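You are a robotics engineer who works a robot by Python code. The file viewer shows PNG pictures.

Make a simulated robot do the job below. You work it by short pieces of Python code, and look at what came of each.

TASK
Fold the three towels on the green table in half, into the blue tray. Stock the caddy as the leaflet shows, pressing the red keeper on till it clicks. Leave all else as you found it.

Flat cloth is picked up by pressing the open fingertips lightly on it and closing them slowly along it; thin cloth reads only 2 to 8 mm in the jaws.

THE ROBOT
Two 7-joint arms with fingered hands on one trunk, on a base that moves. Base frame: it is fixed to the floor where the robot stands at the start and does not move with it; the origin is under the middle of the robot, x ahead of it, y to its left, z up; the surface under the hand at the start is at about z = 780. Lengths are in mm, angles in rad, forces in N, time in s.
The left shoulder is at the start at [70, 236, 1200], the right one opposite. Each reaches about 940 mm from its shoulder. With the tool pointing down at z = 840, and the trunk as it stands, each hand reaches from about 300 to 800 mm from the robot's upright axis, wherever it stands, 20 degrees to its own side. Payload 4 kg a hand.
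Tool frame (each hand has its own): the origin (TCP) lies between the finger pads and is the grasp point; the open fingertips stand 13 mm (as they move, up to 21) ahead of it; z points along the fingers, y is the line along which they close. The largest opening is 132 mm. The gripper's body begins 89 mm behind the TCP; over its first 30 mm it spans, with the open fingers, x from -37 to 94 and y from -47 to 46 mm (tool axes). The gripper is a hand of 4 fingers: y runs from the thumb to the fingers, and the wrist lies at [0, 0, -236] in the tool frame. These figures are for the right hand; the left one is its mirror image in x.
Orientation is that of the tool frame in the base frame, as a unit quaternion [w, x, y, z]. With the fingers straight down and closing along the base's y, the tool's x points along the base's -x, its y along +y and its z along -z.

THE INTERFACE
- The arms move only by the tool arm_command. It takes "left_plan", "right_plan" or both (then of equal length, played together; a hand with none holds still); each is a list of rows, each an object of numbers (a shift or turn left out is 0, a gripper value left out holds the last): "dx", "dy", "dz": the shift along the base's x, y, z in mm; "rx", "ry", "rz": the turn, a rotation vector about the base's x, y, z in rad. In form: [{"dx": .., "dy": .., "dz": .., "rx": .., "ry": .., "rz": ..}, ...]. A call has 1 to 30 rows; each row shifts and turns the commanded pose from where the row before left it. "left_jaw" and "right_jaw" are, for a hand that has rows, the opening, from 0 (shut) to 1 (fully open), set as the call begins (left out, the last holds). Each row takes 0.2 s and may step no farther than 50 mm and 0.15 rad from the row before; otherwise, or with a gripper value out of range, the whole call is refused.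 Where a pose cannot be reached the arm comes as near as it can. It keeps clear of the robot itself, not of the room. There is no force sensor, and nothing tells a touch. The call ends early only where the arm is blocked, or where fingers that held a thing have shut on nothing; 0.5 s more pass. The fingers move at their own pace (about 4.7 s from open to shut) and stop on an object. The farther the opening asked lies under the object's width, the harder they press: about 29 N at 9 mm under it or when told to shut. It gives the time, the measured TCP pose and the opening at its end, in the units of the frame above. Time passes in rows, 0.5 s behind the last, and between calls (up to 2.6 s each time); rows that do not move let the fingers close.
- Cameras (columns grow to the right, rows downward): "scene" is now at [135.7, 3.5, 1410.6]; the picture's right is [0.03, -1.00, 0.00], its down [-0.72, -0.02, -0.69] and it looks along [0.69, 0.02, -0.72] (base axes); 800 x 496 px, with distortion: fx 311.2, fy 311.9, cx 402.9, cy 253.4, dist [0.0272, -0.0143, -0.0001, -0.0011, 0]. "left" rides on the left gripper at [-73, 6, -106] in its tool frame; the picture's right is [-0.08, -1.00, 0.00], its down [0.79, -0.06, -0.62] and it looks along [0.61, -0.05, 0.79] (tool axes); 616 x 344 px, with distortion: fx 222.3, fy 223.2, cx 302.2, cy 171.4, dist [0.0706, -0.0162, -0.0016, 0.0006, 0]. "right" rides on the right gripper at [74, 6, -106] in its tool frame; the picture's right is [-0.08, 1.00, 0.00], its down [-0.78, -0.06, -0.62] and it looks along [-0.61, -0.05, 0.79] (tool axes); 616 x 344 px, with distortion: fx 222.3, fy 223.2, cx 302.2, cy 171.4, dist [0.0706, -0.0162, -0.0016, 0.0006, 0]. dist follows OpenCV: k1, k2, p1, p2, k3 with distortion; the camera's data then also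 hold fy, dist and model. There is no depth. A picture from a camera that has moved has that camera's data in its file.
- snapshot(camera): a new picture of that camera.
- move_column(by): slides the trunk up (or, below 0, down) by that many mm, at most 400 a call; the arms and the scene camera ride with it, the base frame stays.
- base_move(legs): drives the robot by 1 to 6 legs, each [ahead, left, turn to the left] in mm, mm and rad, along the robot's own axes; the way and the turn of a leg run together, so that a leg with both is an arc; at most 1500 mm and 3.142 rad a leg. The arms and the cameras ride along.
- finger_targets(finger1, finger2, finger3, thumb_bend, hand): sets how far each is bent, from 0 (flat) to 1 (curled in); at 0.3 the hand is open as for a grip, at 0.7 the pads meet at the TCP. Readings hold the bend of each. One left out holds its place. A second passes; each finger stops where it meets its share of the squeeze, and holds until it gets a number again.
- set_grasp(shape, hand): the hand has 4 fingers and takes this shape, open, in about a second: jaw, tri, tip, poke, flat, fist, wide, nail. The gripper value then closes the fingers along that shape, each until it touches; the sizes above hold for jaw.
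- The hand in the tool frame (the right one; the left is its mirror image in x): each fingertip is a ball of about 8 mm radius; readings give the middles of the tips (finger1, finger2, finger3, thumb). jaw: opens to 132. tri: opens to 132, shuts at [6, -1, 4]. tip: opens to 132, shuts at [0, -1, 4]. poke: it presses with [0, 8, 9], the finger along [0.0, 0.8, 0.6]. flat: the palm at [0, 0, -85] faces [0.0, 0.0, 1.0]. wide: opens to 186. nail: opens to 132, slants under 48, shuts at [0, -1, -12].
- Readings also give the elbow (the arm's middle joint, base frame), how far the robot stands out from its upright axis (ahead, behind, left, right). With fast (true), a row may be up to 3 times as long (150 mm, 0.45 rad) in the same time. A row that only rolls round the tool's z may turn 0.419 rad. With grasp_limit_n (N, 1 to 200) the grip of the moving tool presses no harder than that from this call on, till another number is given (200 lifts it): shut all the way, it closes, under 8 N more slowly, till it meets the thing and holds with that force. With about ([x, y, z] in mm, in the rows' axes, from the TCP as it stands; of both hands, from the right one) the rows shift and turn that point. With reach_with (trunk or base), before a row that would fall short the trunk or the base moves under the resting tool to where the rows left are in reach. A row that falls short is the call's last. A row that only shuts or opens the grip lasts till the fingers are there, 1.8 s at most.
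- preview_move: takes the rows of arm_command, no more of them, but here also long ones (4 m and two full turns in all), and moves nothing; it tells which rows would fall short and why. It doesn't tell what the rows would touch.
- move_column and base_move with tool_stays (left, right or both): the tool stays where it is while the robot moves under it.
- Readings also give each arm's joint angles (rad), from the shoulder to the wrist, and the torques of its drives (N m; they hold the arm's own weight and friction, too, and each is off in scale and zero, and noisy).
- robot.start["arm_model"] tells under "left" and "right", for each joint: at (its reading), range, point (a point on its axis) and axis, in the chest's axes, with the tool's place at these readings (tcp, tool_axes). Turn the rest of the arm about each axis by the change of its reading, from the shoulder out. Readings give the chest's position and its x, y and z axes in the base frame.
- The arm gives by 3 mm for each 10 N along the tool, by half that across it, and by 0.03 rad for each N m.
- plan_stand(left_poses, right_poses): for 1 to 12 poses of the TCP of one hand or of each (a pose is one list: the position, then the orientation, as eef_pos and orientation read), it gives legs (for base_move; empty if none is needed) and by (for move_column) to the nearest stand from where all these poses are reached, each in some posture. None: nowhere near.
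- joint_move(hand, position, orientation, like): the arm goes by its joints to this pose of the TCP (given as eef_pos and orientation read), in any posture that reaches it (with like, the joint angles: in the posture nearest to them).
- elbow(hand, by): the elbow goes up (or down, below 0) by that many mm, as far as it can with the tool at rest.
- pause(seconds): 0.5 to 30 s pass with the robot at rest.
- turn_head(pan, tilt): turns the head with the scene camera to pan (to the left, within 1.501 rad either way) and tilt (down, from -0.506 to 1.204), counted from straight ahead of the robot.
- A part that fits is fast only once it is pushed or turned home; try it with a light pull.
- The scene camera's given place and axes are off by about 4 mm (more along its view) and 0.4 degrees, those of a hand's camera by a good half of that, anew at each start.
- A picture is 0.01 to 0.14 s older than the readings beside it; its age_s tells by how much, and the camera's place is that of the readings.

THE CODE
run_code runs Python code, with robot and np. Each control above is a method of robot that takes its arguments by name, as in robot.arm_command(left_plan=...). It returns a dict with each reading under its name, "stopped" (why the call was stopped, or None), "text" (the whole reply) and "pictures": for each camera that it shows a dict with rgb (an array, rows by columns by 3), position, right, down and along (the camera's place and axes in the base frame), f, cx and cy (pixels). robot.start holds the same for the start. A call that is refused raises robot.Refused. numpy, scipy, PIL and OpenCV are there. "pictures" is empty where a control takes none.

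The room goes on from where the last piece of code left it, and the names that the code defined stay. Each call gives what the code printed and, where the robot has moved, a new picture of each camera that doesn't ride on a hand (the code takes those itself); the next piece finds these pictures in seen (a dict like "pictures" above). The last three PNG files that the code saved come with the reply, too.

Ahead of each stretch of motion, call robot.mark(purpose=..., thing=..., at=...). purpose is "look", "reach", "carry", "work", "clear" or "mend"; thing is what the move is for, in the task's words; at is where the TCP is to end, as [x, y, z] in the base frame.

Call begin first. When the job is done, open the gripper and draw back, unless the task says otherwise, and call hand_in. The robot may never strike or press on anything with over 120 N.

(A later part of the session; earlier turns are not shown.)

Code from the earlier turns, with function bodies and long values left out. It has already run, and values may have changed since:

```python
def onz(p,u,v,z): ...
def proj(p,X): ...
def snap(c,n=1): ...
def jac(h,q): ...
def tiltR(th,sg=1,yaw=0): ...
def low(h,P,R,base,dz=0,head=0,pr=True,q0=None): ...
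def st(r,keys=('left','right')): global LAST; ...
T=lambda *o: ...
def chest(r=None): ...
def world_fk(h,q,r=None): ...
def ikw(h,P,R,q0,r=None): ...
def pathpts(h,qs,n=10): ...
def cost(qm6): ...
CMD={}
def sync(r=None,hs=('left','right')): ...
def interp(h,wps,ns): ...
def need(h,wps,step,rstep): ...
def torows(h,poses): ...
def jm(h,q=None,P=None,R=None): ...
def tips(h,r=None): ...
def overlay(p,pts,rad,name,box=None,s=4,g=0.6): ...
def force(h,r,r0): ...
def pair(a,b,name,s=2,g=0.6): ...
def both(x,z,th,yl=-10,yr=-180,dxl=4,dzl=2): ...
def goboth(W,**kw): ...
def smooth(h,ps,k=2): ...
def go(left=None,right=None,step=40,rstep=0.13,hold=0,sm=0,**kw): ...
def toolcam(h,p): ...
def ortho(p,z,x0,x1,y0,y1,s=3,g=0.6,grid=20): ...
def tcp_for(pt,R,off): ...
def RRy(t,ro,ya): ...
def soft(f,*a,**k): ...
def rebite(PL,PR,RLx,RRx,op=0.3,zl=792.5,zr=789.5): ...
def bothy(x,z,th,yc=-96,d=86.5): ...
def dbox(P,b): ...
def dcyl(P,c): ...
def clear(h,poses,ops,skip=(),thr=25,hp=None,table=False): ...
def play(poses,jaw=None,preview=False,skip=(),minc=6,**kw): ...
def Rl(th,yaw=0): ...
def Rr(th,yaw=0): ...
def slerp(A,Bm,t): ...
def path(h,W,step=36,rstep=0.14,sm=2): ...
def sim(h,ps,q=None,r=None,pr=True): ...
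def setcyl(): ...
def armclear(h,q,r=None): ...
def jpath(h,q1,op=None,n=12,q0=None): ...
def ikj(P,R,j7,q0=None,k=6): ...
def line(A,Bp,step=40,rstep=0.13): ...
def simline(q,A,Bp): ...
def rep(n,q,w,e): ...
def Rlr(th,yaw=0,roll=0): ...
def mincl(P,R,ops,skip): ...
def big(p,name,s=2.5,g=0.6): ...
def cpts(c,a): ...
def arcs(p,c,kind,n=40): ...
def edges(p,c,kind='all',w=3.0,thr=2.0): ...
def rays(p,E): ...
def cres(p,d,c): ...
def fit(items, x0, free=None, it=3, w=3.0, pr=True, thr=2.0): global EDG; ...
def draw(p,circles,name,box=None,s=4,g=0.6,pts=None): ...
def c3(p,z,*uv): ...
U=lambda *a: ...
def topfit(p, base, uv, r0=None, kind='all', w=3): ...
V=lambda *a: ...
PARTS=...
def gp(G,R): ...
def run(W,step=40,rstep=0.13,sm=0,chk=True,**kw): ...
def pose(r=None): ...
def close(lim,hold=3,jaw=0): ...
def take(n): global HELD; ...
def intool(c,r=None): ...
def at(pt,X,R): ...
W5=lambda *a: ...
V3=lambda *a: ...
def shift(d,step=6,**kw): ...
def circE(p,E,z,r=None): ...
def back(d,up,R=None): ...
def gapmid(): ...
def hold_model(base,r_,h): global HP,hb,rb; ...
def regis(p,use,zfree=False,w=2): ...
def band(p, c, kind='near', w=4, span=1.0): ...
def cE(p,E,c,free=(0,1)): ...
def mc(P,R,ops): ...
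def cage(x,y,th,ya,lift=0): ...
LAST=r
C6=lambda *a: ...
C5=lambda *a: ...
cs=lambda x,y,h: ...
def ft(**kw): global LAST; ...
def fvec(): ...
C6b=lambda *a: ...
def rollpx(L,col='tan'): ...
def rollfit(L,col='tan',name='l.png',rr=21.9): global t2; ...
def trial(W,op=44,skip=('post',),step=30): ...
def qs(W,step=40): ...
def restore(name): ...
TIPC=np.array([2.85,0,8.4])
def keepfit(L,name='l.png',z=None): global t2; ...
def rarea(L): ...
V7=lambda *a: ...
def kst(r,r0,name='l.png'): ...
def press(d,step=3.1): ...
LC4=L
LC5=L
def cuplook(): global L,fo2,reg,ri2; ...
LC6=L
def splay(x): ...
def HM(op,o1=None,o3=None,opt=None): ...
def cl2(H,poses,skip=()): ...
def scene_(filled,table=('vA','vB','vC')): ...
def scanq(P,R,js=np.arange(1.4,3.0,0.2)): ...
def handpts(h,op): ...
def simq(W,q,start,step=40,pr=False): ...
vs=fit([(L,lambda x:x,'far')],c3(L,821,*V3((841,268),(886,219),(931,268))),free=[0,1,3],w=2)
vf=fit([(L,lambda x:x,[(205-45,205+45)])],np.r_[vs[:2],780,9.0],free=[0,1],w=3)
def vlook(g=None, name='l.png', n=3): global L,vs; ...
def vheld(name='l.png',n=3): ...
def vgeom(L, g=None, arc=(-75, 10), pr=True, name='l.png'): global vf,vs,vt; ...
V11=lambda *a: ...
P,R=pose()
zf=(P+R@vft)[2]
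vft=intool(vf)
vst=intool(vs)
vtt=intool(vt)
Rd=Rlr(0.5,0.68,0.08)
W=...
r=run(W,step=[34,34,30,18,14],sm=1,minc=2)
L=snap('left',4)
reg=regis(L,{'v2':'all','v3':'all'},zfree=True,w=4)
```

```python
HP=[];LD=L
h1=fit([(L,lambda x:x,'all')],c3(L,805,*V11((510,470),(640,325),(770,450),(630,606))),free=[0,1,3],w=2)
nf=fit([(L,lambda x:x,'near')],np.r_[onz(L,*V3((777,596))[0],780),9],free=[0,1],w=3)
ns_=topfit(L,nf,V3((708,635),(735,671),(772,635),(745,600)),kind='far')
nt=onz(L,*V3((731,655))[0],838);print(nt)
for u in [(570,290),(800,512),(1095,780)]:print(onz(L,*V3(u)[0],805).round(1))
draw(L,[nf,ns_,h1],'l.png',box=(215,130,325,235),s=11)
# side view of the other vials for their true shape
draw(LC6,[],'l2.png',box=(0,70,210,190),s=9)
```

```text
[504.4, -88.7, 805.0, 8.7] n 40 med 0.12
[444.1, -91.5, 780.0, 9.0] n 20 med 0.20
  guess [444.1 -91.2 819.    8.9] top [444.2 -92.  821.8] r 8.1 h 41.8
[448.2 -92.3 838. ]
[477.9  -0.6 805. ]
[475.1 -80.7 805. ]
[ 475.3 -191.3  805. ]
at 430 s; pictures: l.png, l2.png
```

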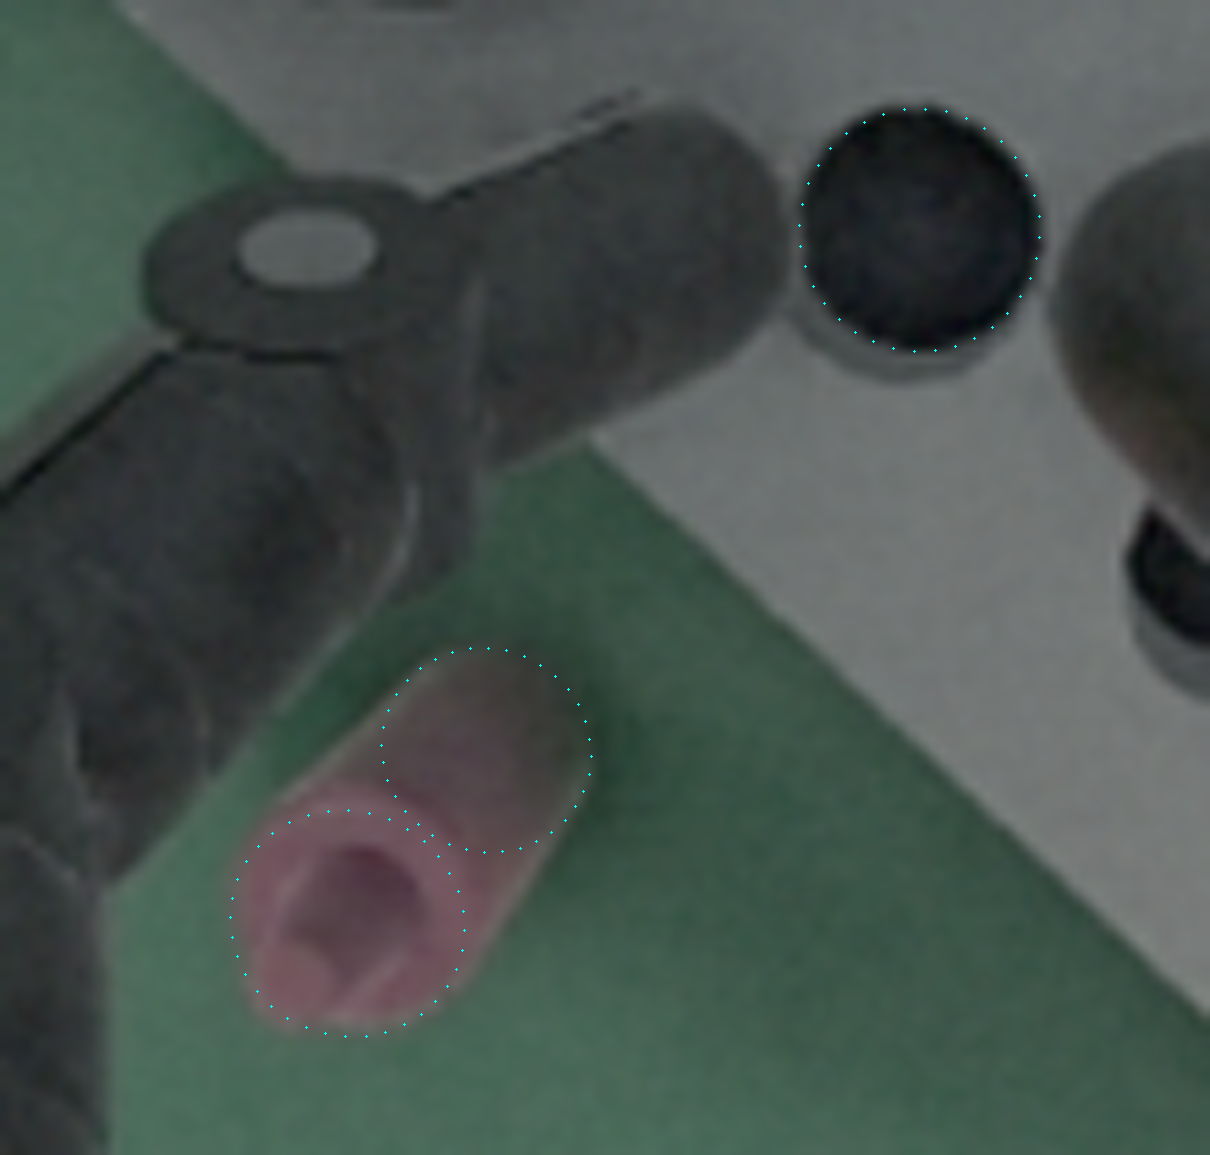

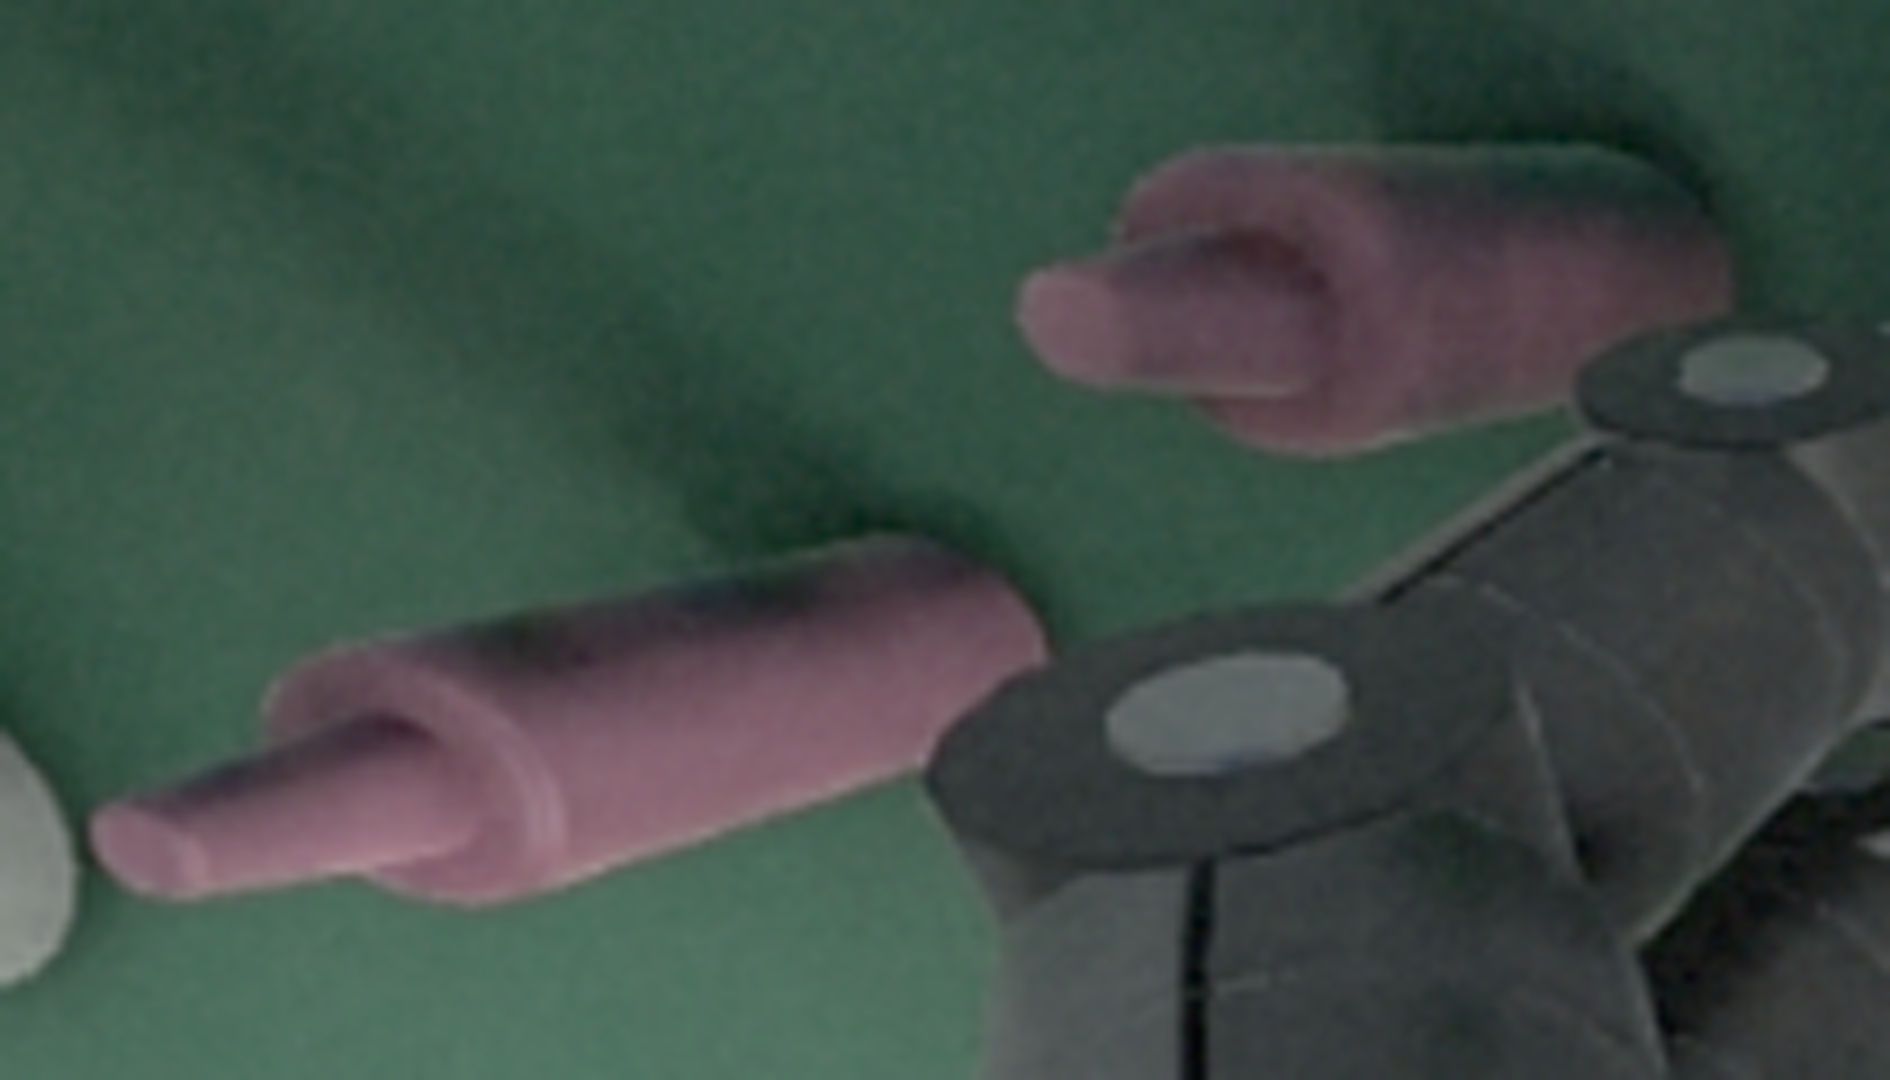

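```python
robot.mark(purpose='mend',thing='pink vial',at=[443,-92,821])
OP2=36;VX=np.array([444.2,-91.7])
PARTS['vX']=(*VX,9.1,58);setcyl()
Rm=Rlr(0.5,0.5,0.08)
W=[at(TIPC,[470,-94,846],Rlr(0.51,0.6,0.08)),at(TIPC,[*VX,838],Rm),at(TIPC,[*VX,826],Rm)]
print(simq(W+[at(TIPC,[*VX,812],Rm)],np.array(LAST['left_joint angles']),CMD['left']),clear('left',path('left',W+[at(TIPC,[*VX,812],Rm)],8,0.05,0),[36],(),thr=20))
r=ft(finger2=0.595,thumb_bend=0.595)
r=run(W,step=[20,16,8],sm=1,minc=2);print(r['left_bend'],r['left_fingertips'])
take('vX');vs=np.r_[VX,821,9.0];vlook()
```

```text
({'shelf': 18}, np.float64(0.13), np.float64(0.0), [0.42, 0.48, -0.99, 1.62, 0.88, -1.77, 2.5]) {'shelf': (18.1, 1, [0.0, 0.0, -236.0]), 'vXn': (9.8, 6, [3.0, 26.0, 9.0]), 'vX': (8.5, 11, [3.0, -28.0, 8.0]), 'caddy': (11.3, 12, [3.0, -28.0, 8.0])}
t 431.3 open 116.6 [0.0, 0.62, 0.0, 0.61] [[-23.5, 103.9, -13.2], [0.4, 20.3, 6.3], [22.7, 104.4, -13.4], [0.3, -24.7, 3.4]] None
  arm {'shelf': 14} mg 0.14 [0.44, 0.5, -1.01, 1.66, 0.87, -1.81, 2.52]
  clearance left {'vXn': (9.8, 8, [3.0, 26.0, 9.0]), 'vX': (8.7, 17, [3.0, -28.0, 8.0])}
t 432.9 [443.2, -92.5, 835.0] err [0.  0.5 0.3] [0.003, -0.002, 0.001] open 119.0 q [0.45, 0.52, -1.02, 1.67, 0.87, -1.82, 2.53] chest 1331.6
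[0.0, 0.59, 0.0, 0.59] [[-23.5, 103.9, -13.2], [-0.3, 26.7, 4.9], [22.7, 104.4, -13.4], [0.6, -27.0, 4.2]]
[444.0, -92.1, 821.0, 9.0] n 40 med 0.23
axis at tip height, in tool [ 0.5 -0.7 -0.4] px [302.9 154.6]
at 433 s; pictures: scene, l.png
```

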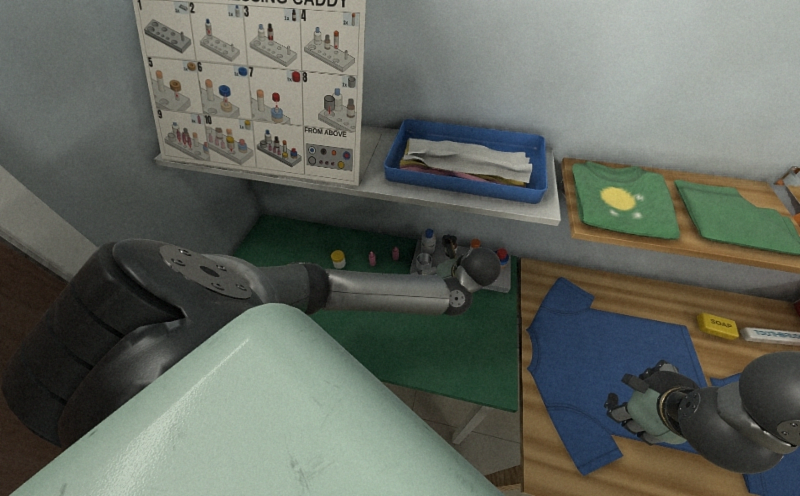

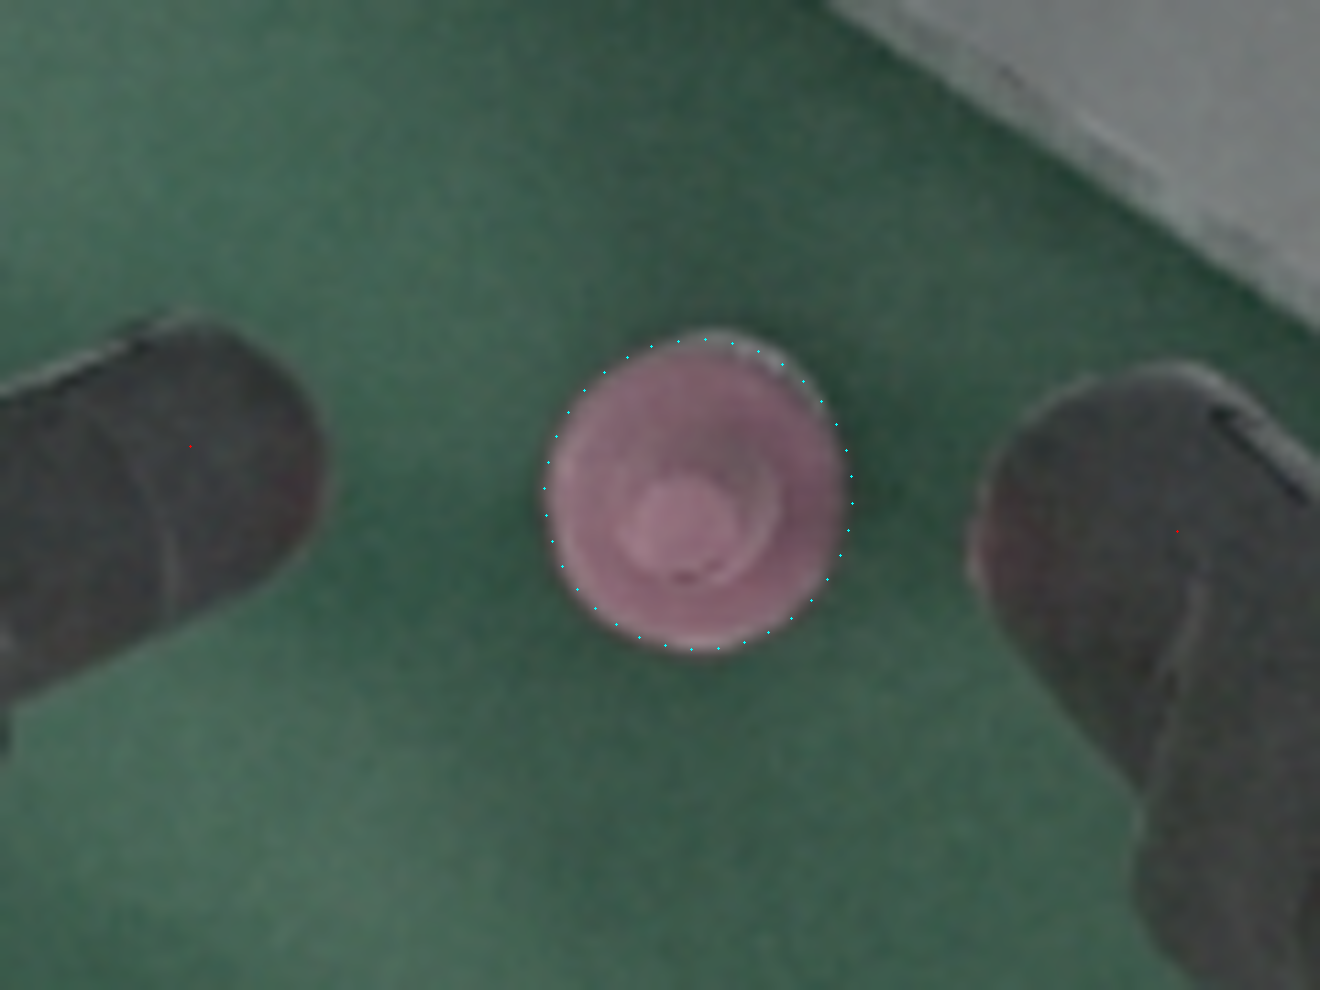

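```python
Pv,_=at(TIPC+[0,1.5,0],[vs[0],vs[1],811.8],Rm)
r=run([(Pv+[0,-0.3,0],Rm)],step=5,minc=2);vlook(name='l0.png')
r=ft(finger2=0.71,thumb_bend=0.71)
r=run([(CMD['left'][0],None)],hold=4,minc=2);print(r['left_bend'],r['left_fingertips'])
vlook()
```

```text
clearance left {'caddy': (10.7, 8, [3.0, -28.0, 8.0])}
t 433.7 [444.4, -94.7, 820.2] err [ 0.7  0.3 -0.2] [0.003, 0.0, 0.001] open 119.0 q [0.43, 0.48, -1.0, 1.63, 0.88, -1.77, 2.52] chest 1331.6
[444.1, -92.4, 821.0, 9.0] n 40 med 0.21
axis at tip height, in tool [ 0.7  1.4 -0.2] px [298.2 155.8]
t 435.0 open 110.8 [0.0, 0.62, 0.0, 0.66] [[-23.5, 103.9, -13.2], [0.6, 20.2, 6.2], [22.7, 104.4, -13.4], [-0.2, -18.1, 5.0]] None
  clearance left {'caddy': (10.7, 0, [3.0, -28.0, 8.0])}
t 436.1 [444.4, -95.0, 820.6] err [0.7 0.  0.2] [0.001, -0.002, 0.0] open 104.9 q [0.43, 0.48, -1.0, 1.63, 0.88, -1.77, 2.52] chest 1331.6
[0.0, 0.63, 0.0, 0.69] [[-23.5, 103.9, -13.2], [0.5, 18.2, 6.5], [22.7, 104.4, -13.4], [0.6, -13.1, 3.1]]
[443.1, -90.9, 821.0, 9.0] n 37 med 0.33
axis at tip height, in tool [ 0.8  3.6 -0.1] px [294.6 155.4]
at 436 s; pictures: scene, l0.png, l.png
```

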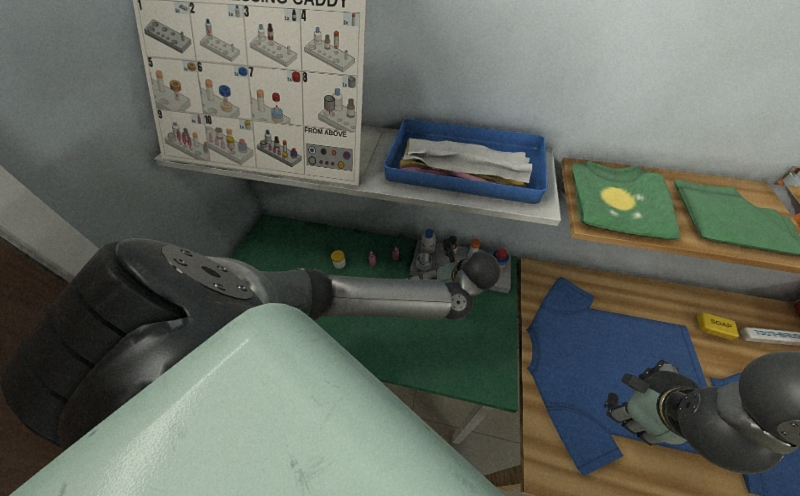

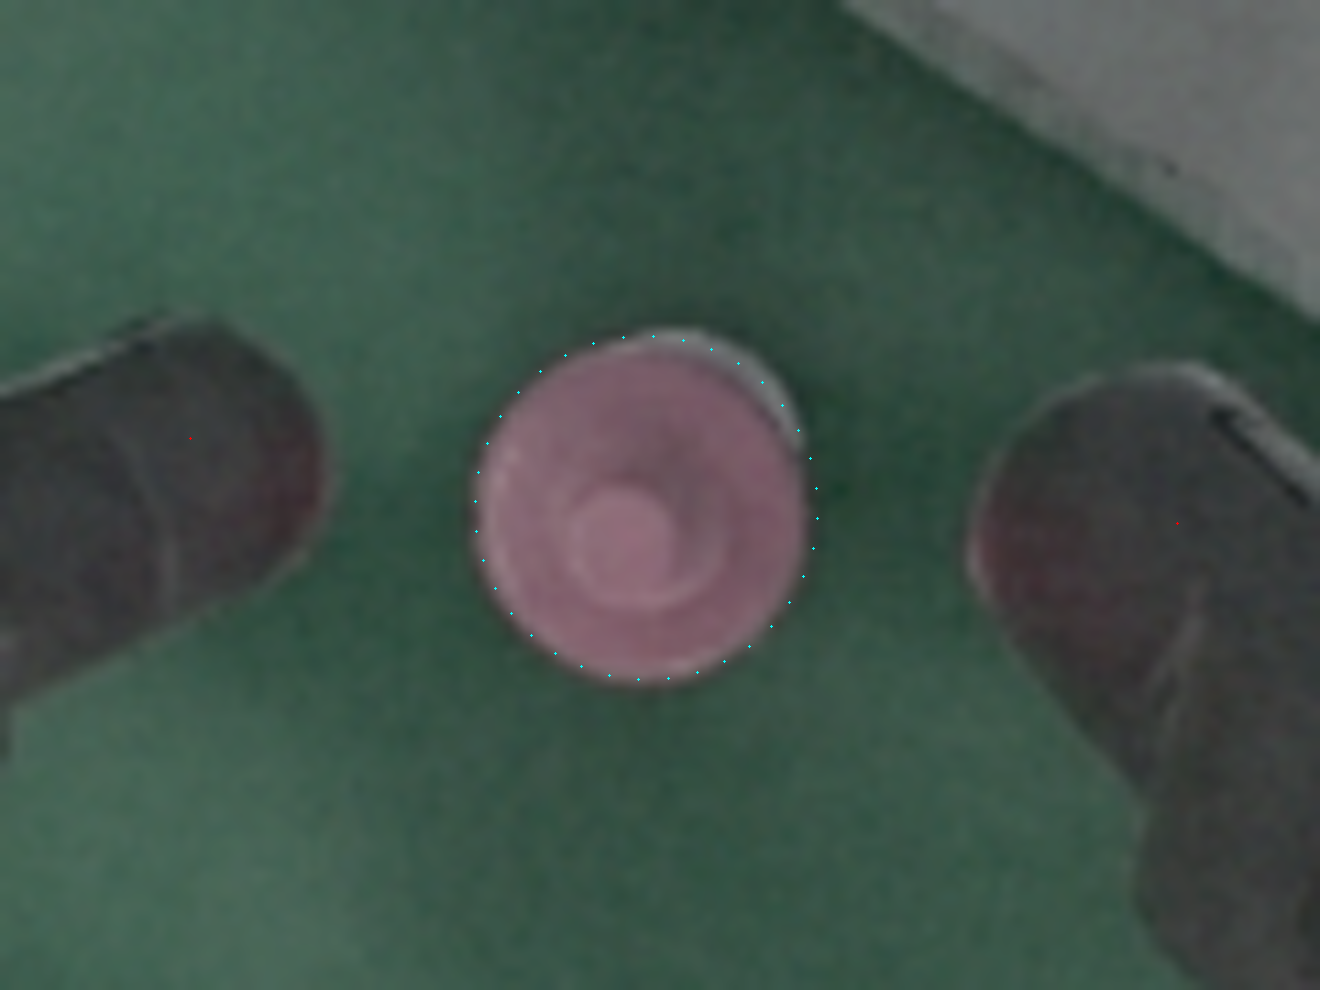

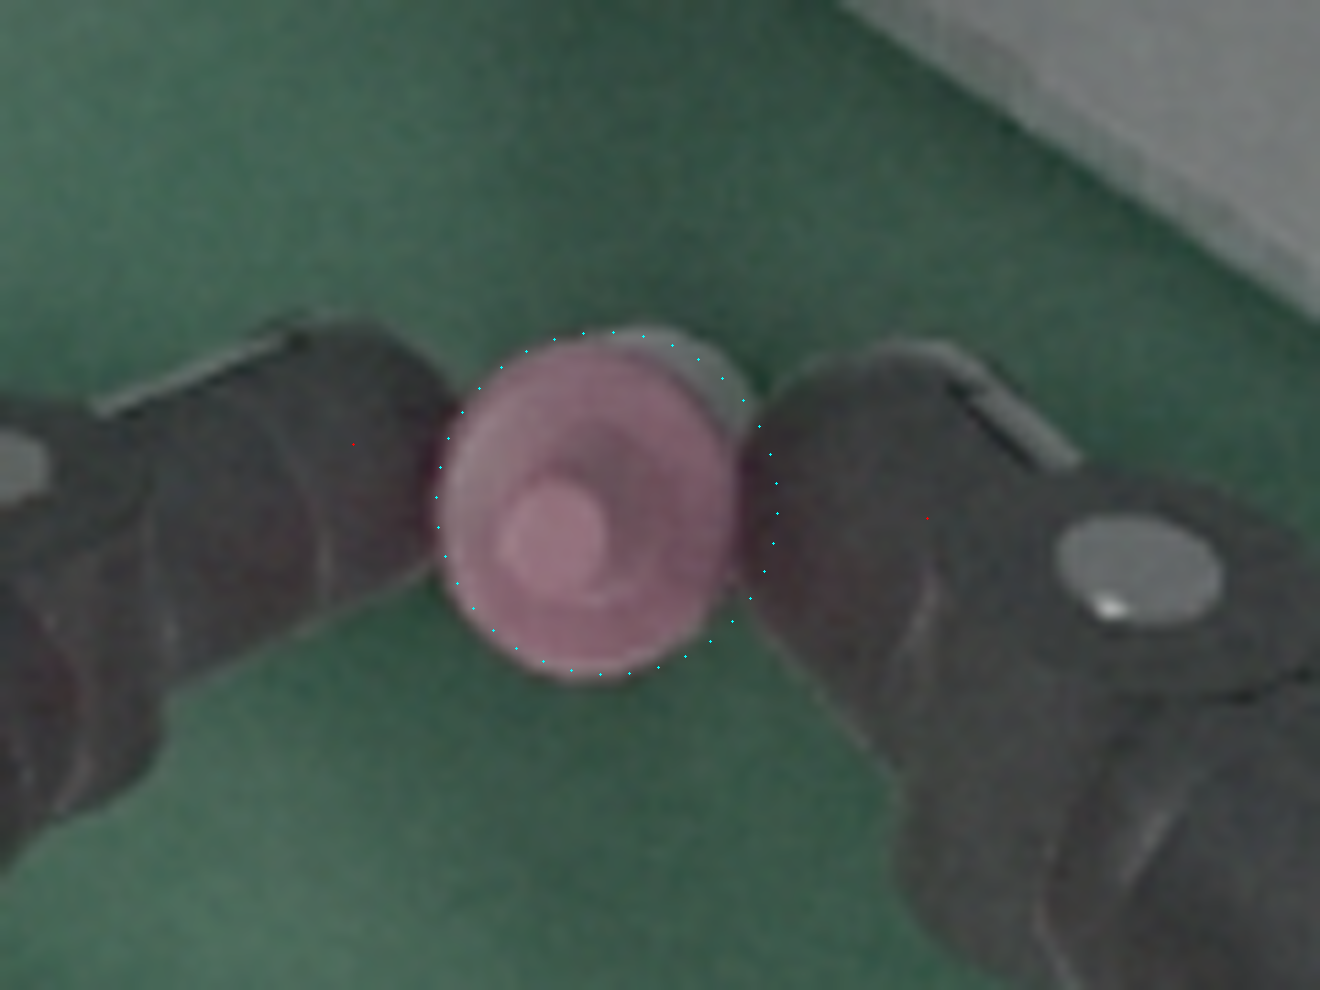

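```python
LE=L
for p_ in (LC4,LC5):
    f_=fit([(p_,lambda x:x,'near')],np.r_[onz(p_,*V3((385,438))[0],779),9.2],free=[0,1,3],w=3) if p_ is LC4 else fit([(p_,lambda x:x,'near')],f_,free=[0,1,3],w=3)
draw(LC5,[f_]+[np.r_[f_[:2],779+h,r_] for h,r_ in ((37,f_[3]),(41,f_[3]),(58,2.8))],'l.png',box=(35,120,145,180),s=17)
draw(LC5,[],'l2.png',box=(35,120,145,180),s=17);print(LC5['position'])
```

```text
[496.6, 110.9, 779.0, 5.3] n 20 med 0.20
[492.7, 111.3, 779.0, 5.3] n 19 med 0.35
[526.7 -37.9 975.8]
at 436 s; pictures: l.png, l2.png
```

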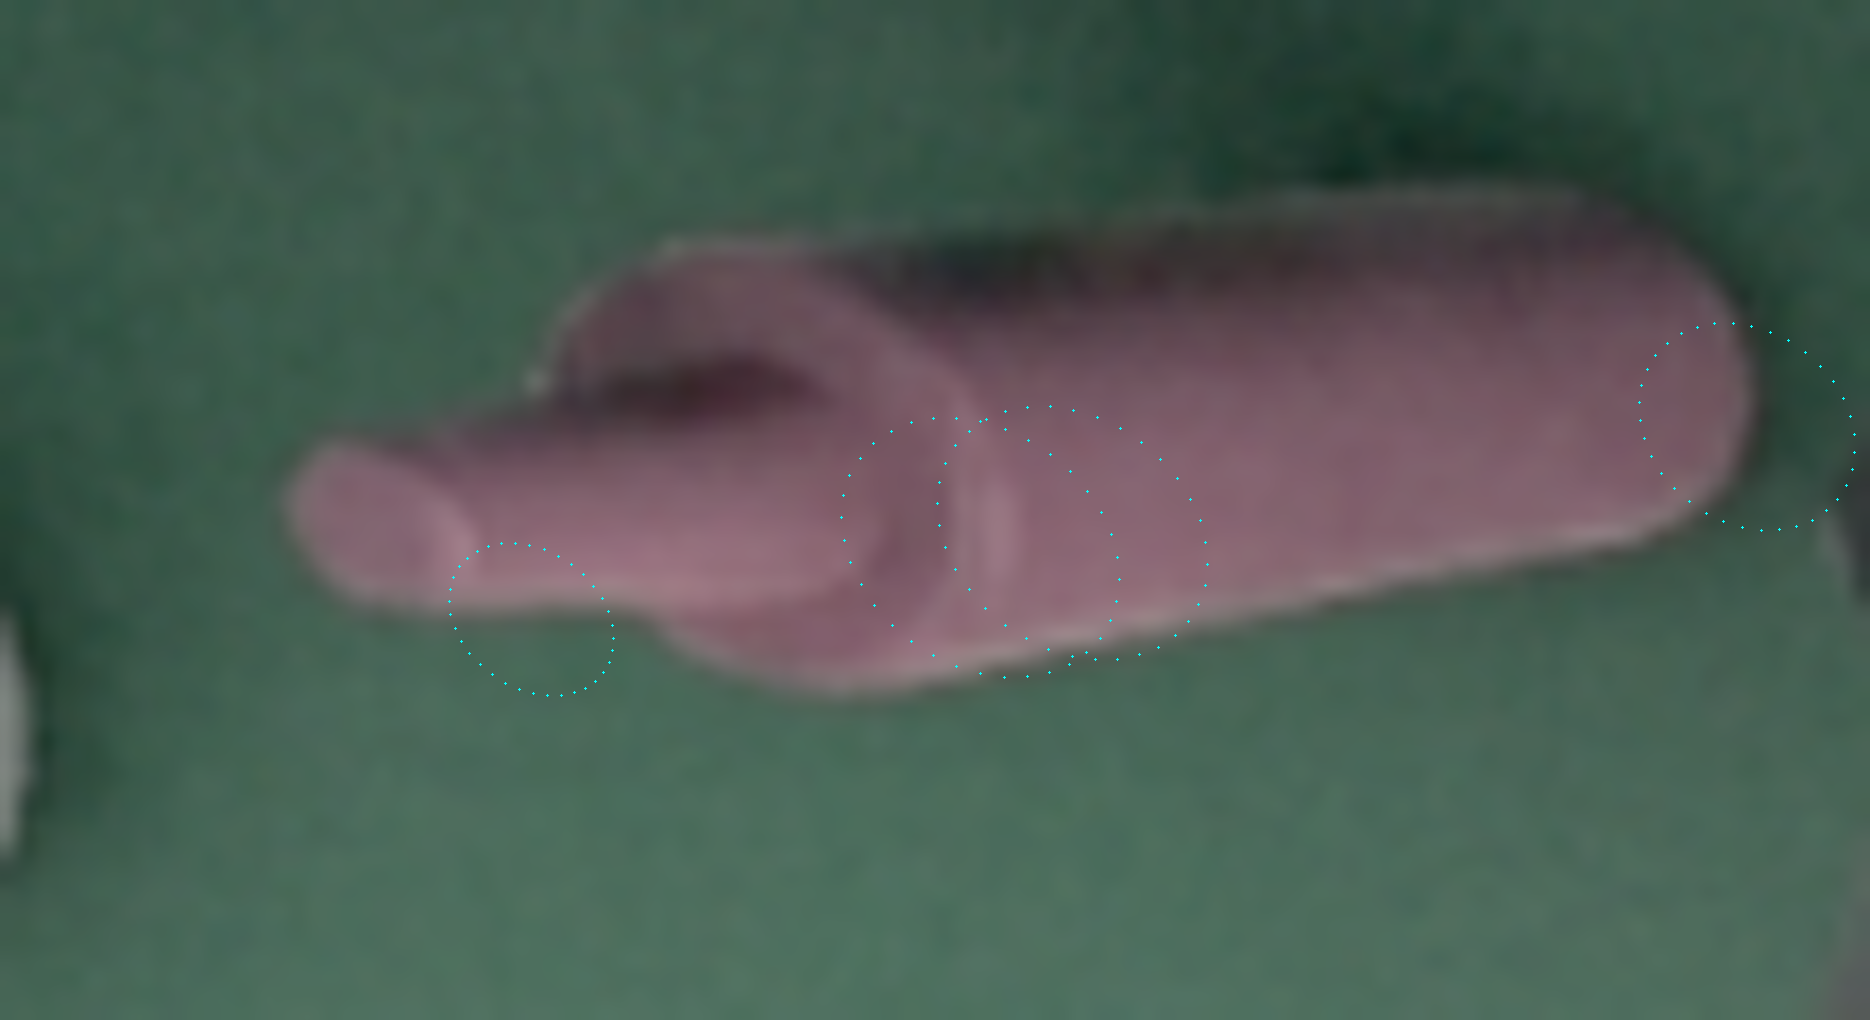

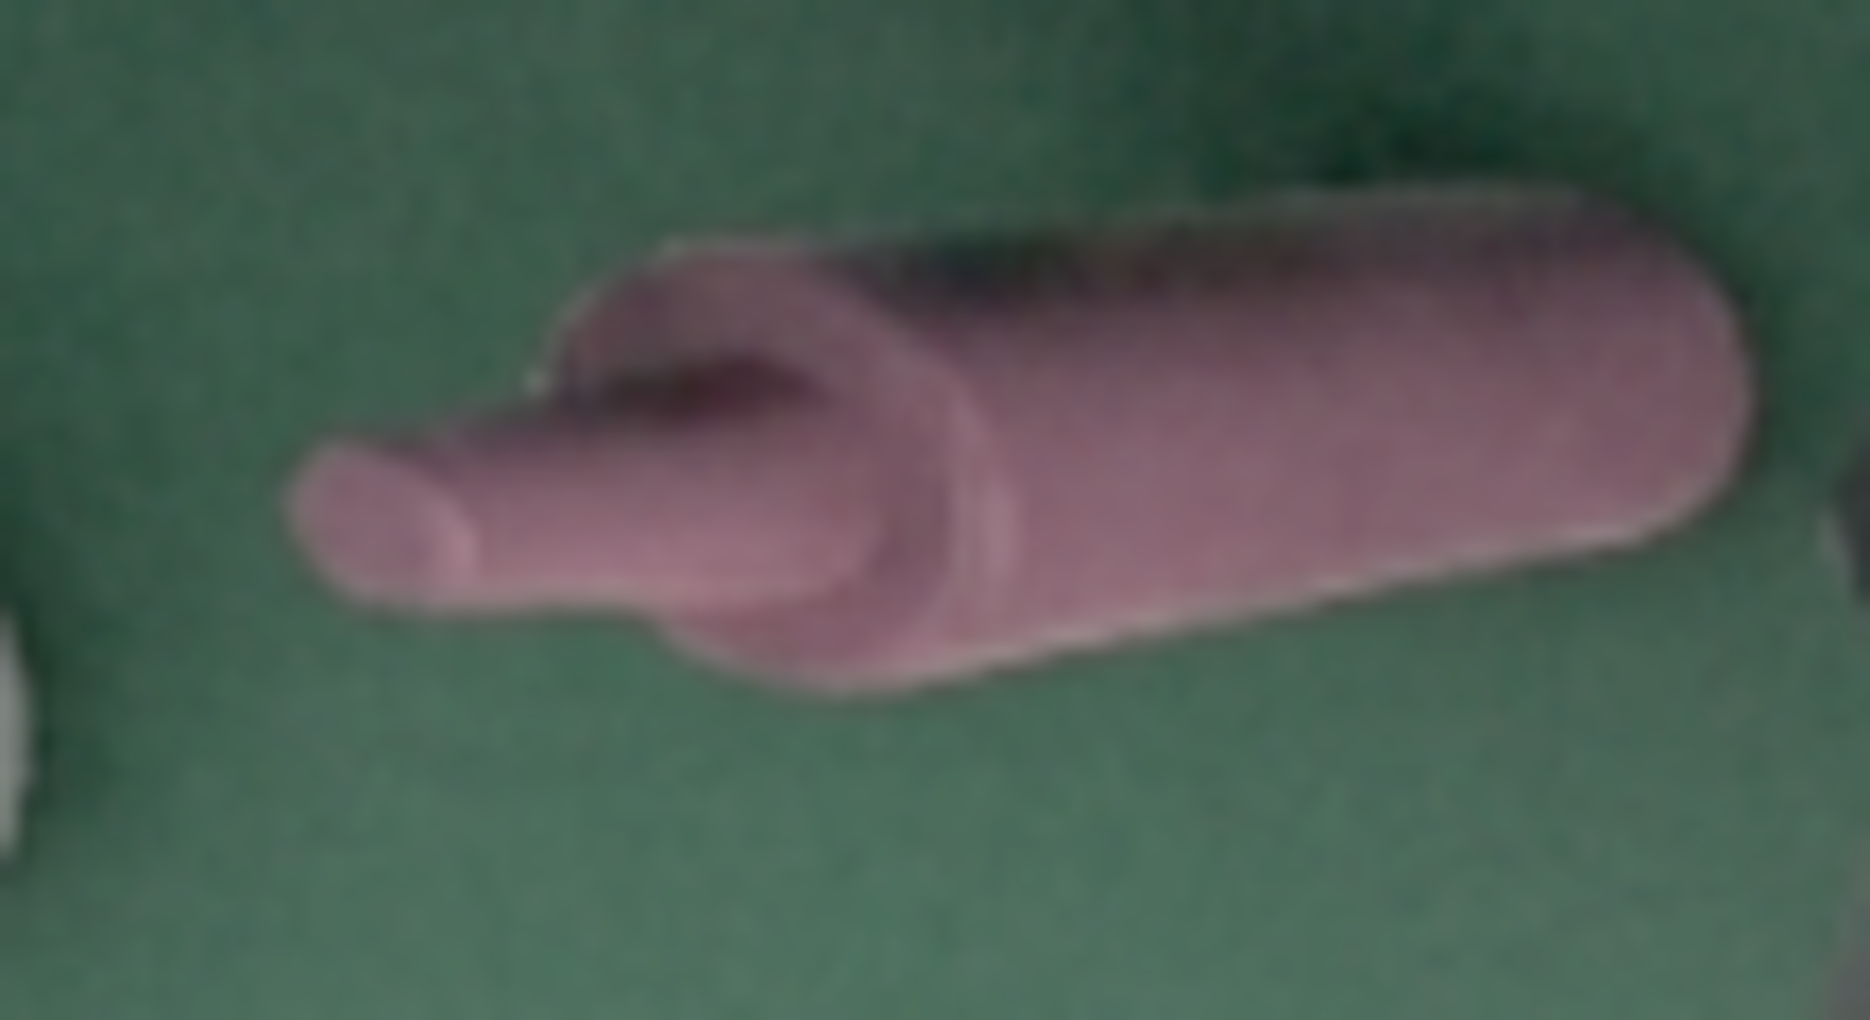

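```python
V17=lambda *a:[((u+.5)/17-.5+35,(v+.5)/17-.5+120) for u,v in a]
f_=fit([(LC5,lambda x:x,'near')],c3(LC5,779,*V17((1560,186),(1700,255),(1755,390),(1720,490),(1630,540))),free=[0,1,3],w=1.2)
s_=topfit(LC5,f_,V17((720,238),(600,285),(545,365),(700,660),(850,695)),kind='far',w=1.2)
t_=topfit(LC5,f_,V17((285,500),(340,440),(478,550),(380,605)),kind='far',w=1.2)
for h in (36,38,40,42):print(h,(proj(LC5,np.r_[f_[0]+f_[3]*0.2,f_[1]-f_[3]*0.98,779+h])-[35,120]+.5)*17)
draw(LC5,[f_,s_,t_],'l.png',box=(35,120,145,180),s=17)
```

```text
[495.4, 119.9, 779.0, 9.0] n 20 med 0.06
  guess [495.  120.  818.5   9.3] top [494.8 119.8 817.8] r 9.6 h 38.8
  guess [495.1 119.7 833.5   3.3] top [495.  119.8 833.6] r 3.0 h 54.6
36 [1081.7  425.2]
38 [1036.4  431. ]
40 [989.9 437. ]
42 [942.2 443.1]
at 436 s; pictures: l.png
```

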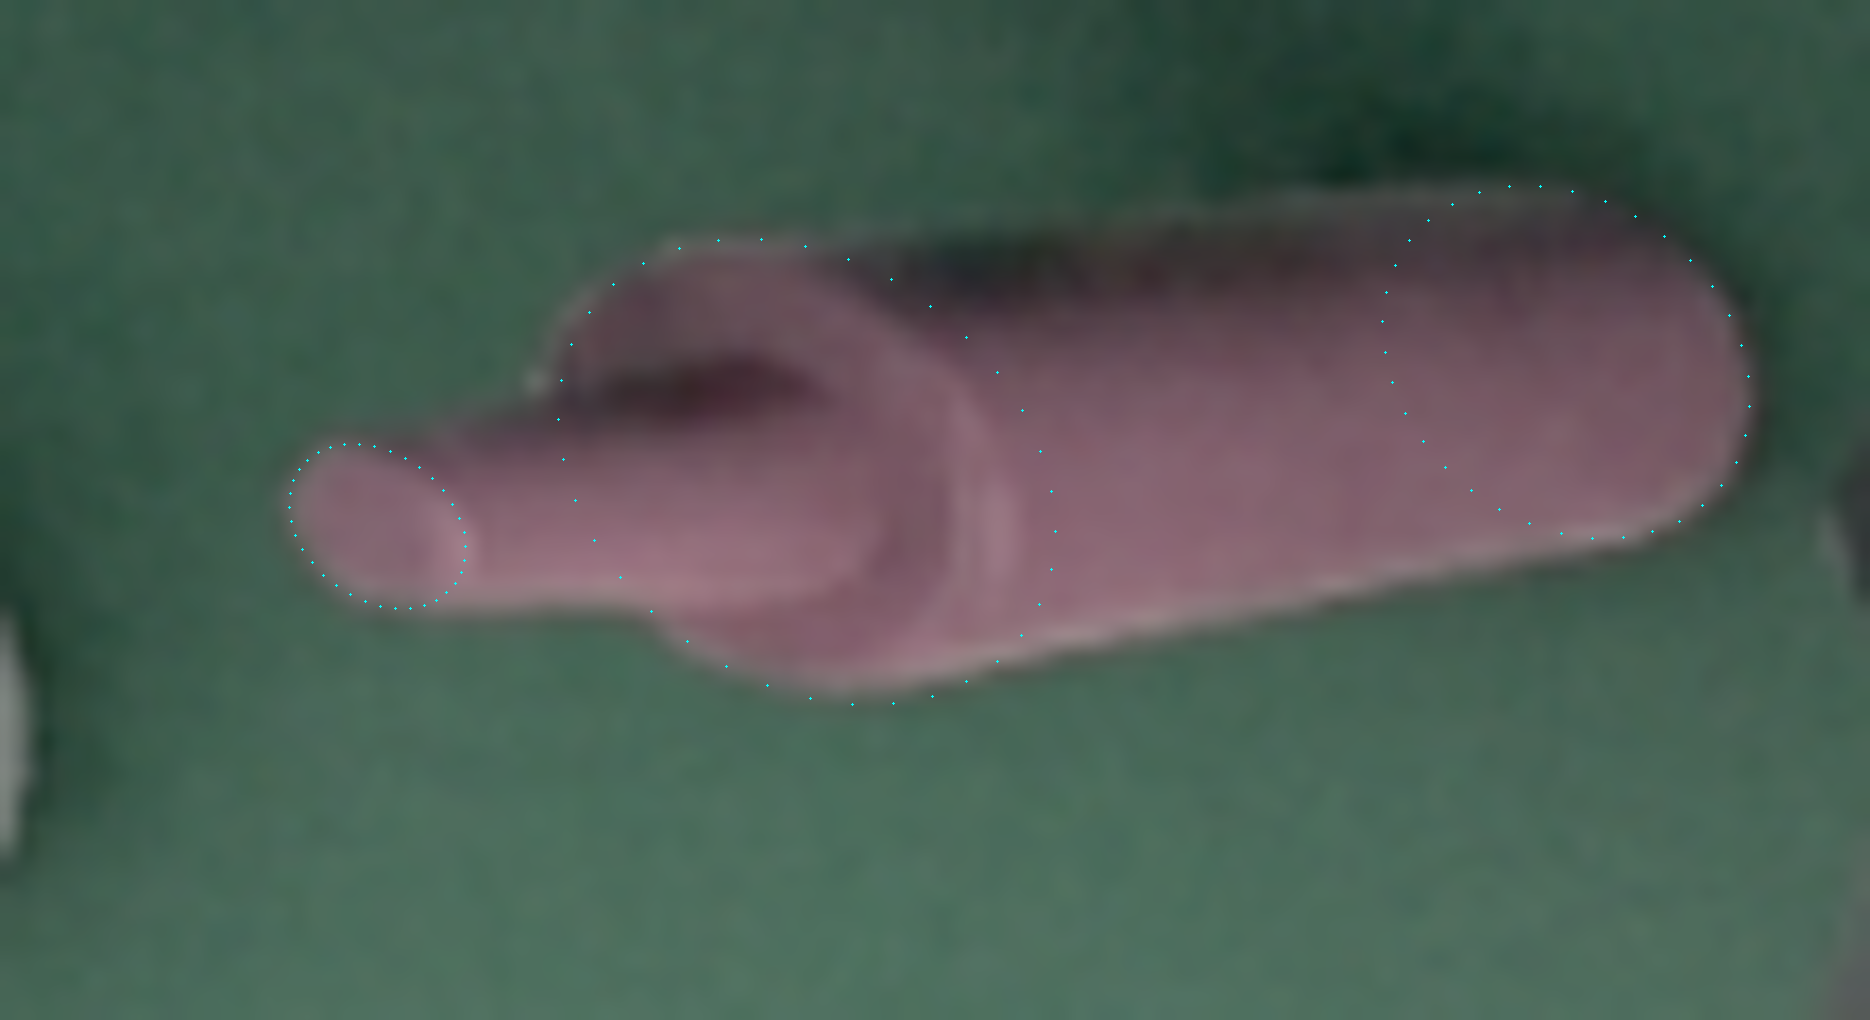

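```python
def vinit(L,tip_uv,foot_dy=0,z0=780):
    global vst,vtt,vft
    T_=onz(L,*V11(tip_uv)[0],z0+55);P,R=pose()
    vtt=intool(T_);vst=intool(onz(L,*V11(SH_UV)[0],z0+40));vft=intool(onz(L,*V11(FT_UV)[0],z0))
def vgeom(L,arc=(-80,5),name='l.png',extra=()):
    global vf,vs,vt
    P,R=pose();yaw=np.degrees(np.arctan2(R[1,2],R[0,2]))
    vs=fit([(L,lambda x:x,[(yaw+5,yaw+55),(yaw+125,yaw+235)])],np.r_[P+R@vst,9.1],free=[0,1],w=2,pr=False)
    vt=fit([(L,lambda x:x,'all')],np.r_[P+R@vtt,2.7],free=[0,1],w=1.5,thr=1,pr=False)
    vf=fit([(L,lambda x:x,[(yaw+arc[0],yaw+arc[1])])],np.r_[P+R@vft,9.1],free=[0,1],w=1.5,thr=1,pr=False)
    ln=(vt[:2]-vf[:2])/55;c_,s2=np.cos(np.radians(yaw)),np.sin(np.radians(yaw))
    sz=fit([(L,lambda x:x,[(yaw+5,yaw+55),(yaw+125,yaw+235)])],vs,free=[0,1,3],w=1.5,pr=False)
    print('foot',vf[:3].round(1),'sh',vs[:3].round(1),'r %.2f'%sz[3],'tip',vt[:3].round(1),'lean fwd %.3f left %.3f'%(ln[0]*c_+ln[1]*s2,-ln[0]*s2+ln[1]*c_),'foot by top',(vs[:2]+(vs[:2]-vt[:2])*40/15).round(1),'sh in tool',intool(vs).round(1))
    draw(L,[vf,vs,vt]+list(extra),name,box=(240,110,360,200),s=11)
SH_UV=(590,511);FT_UV=(640,455);vinit(LE,(553,535));vgeom(LE,name='l0.png')
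vst,vtt,vft=intool(vs),intool(vt),intool(vf);hold_model(vf,9,42);OP2=16
robot.mark(purpose='carry',thing='pink vial',at=[504,-92,830])
r=run([at(vft,[vf[0],vf[1],786],Rm),at(vft,[450,-92,800],Rlr(0.5,0.56,0.1))],step=[5,8],minc=2);print(r['left_bend'],r['left_fingertips'])
L=snap('left',3);vgeom(L)
```

```text
foot [442.2 -90.3 780. ] sh [442.5 -90.3 820. ] r 8.62 tip [441.9 -90.  835. ] lean fwd -0.001 left 0.008 foot by top [444.  -91.3] sh in tool [-0.   5.   1.2]
t 437.6 [453.2, -97.7, 840.8] err [ 0.2 -0.5  0.3] [0.0, -0.0, 0.001] open 104.5 q [0.5, 0.48, -1.02, 1.61, 0.86, -1.87, 2.56] chest 1331.6
[0.0, 0.63, 0.0, 0.69] [[-23.5, 103.9, -13.2], [0.5, 18.2, 6.5], [22.7, 104.4, -13.4], [0.6, -13.1, 3.1]]
foot [450.5 -92.1 800.3] sh [451.5 -93.1 840.3] r 8.46 tip [450.9 -92.9 855.3] lean fwd -0.005 left -0.015 foot by top [453.4 -93.7] sh in tool [-0.4  4.7  1.4]
at 438 s; pictures: scene, l0.png, l.png
```

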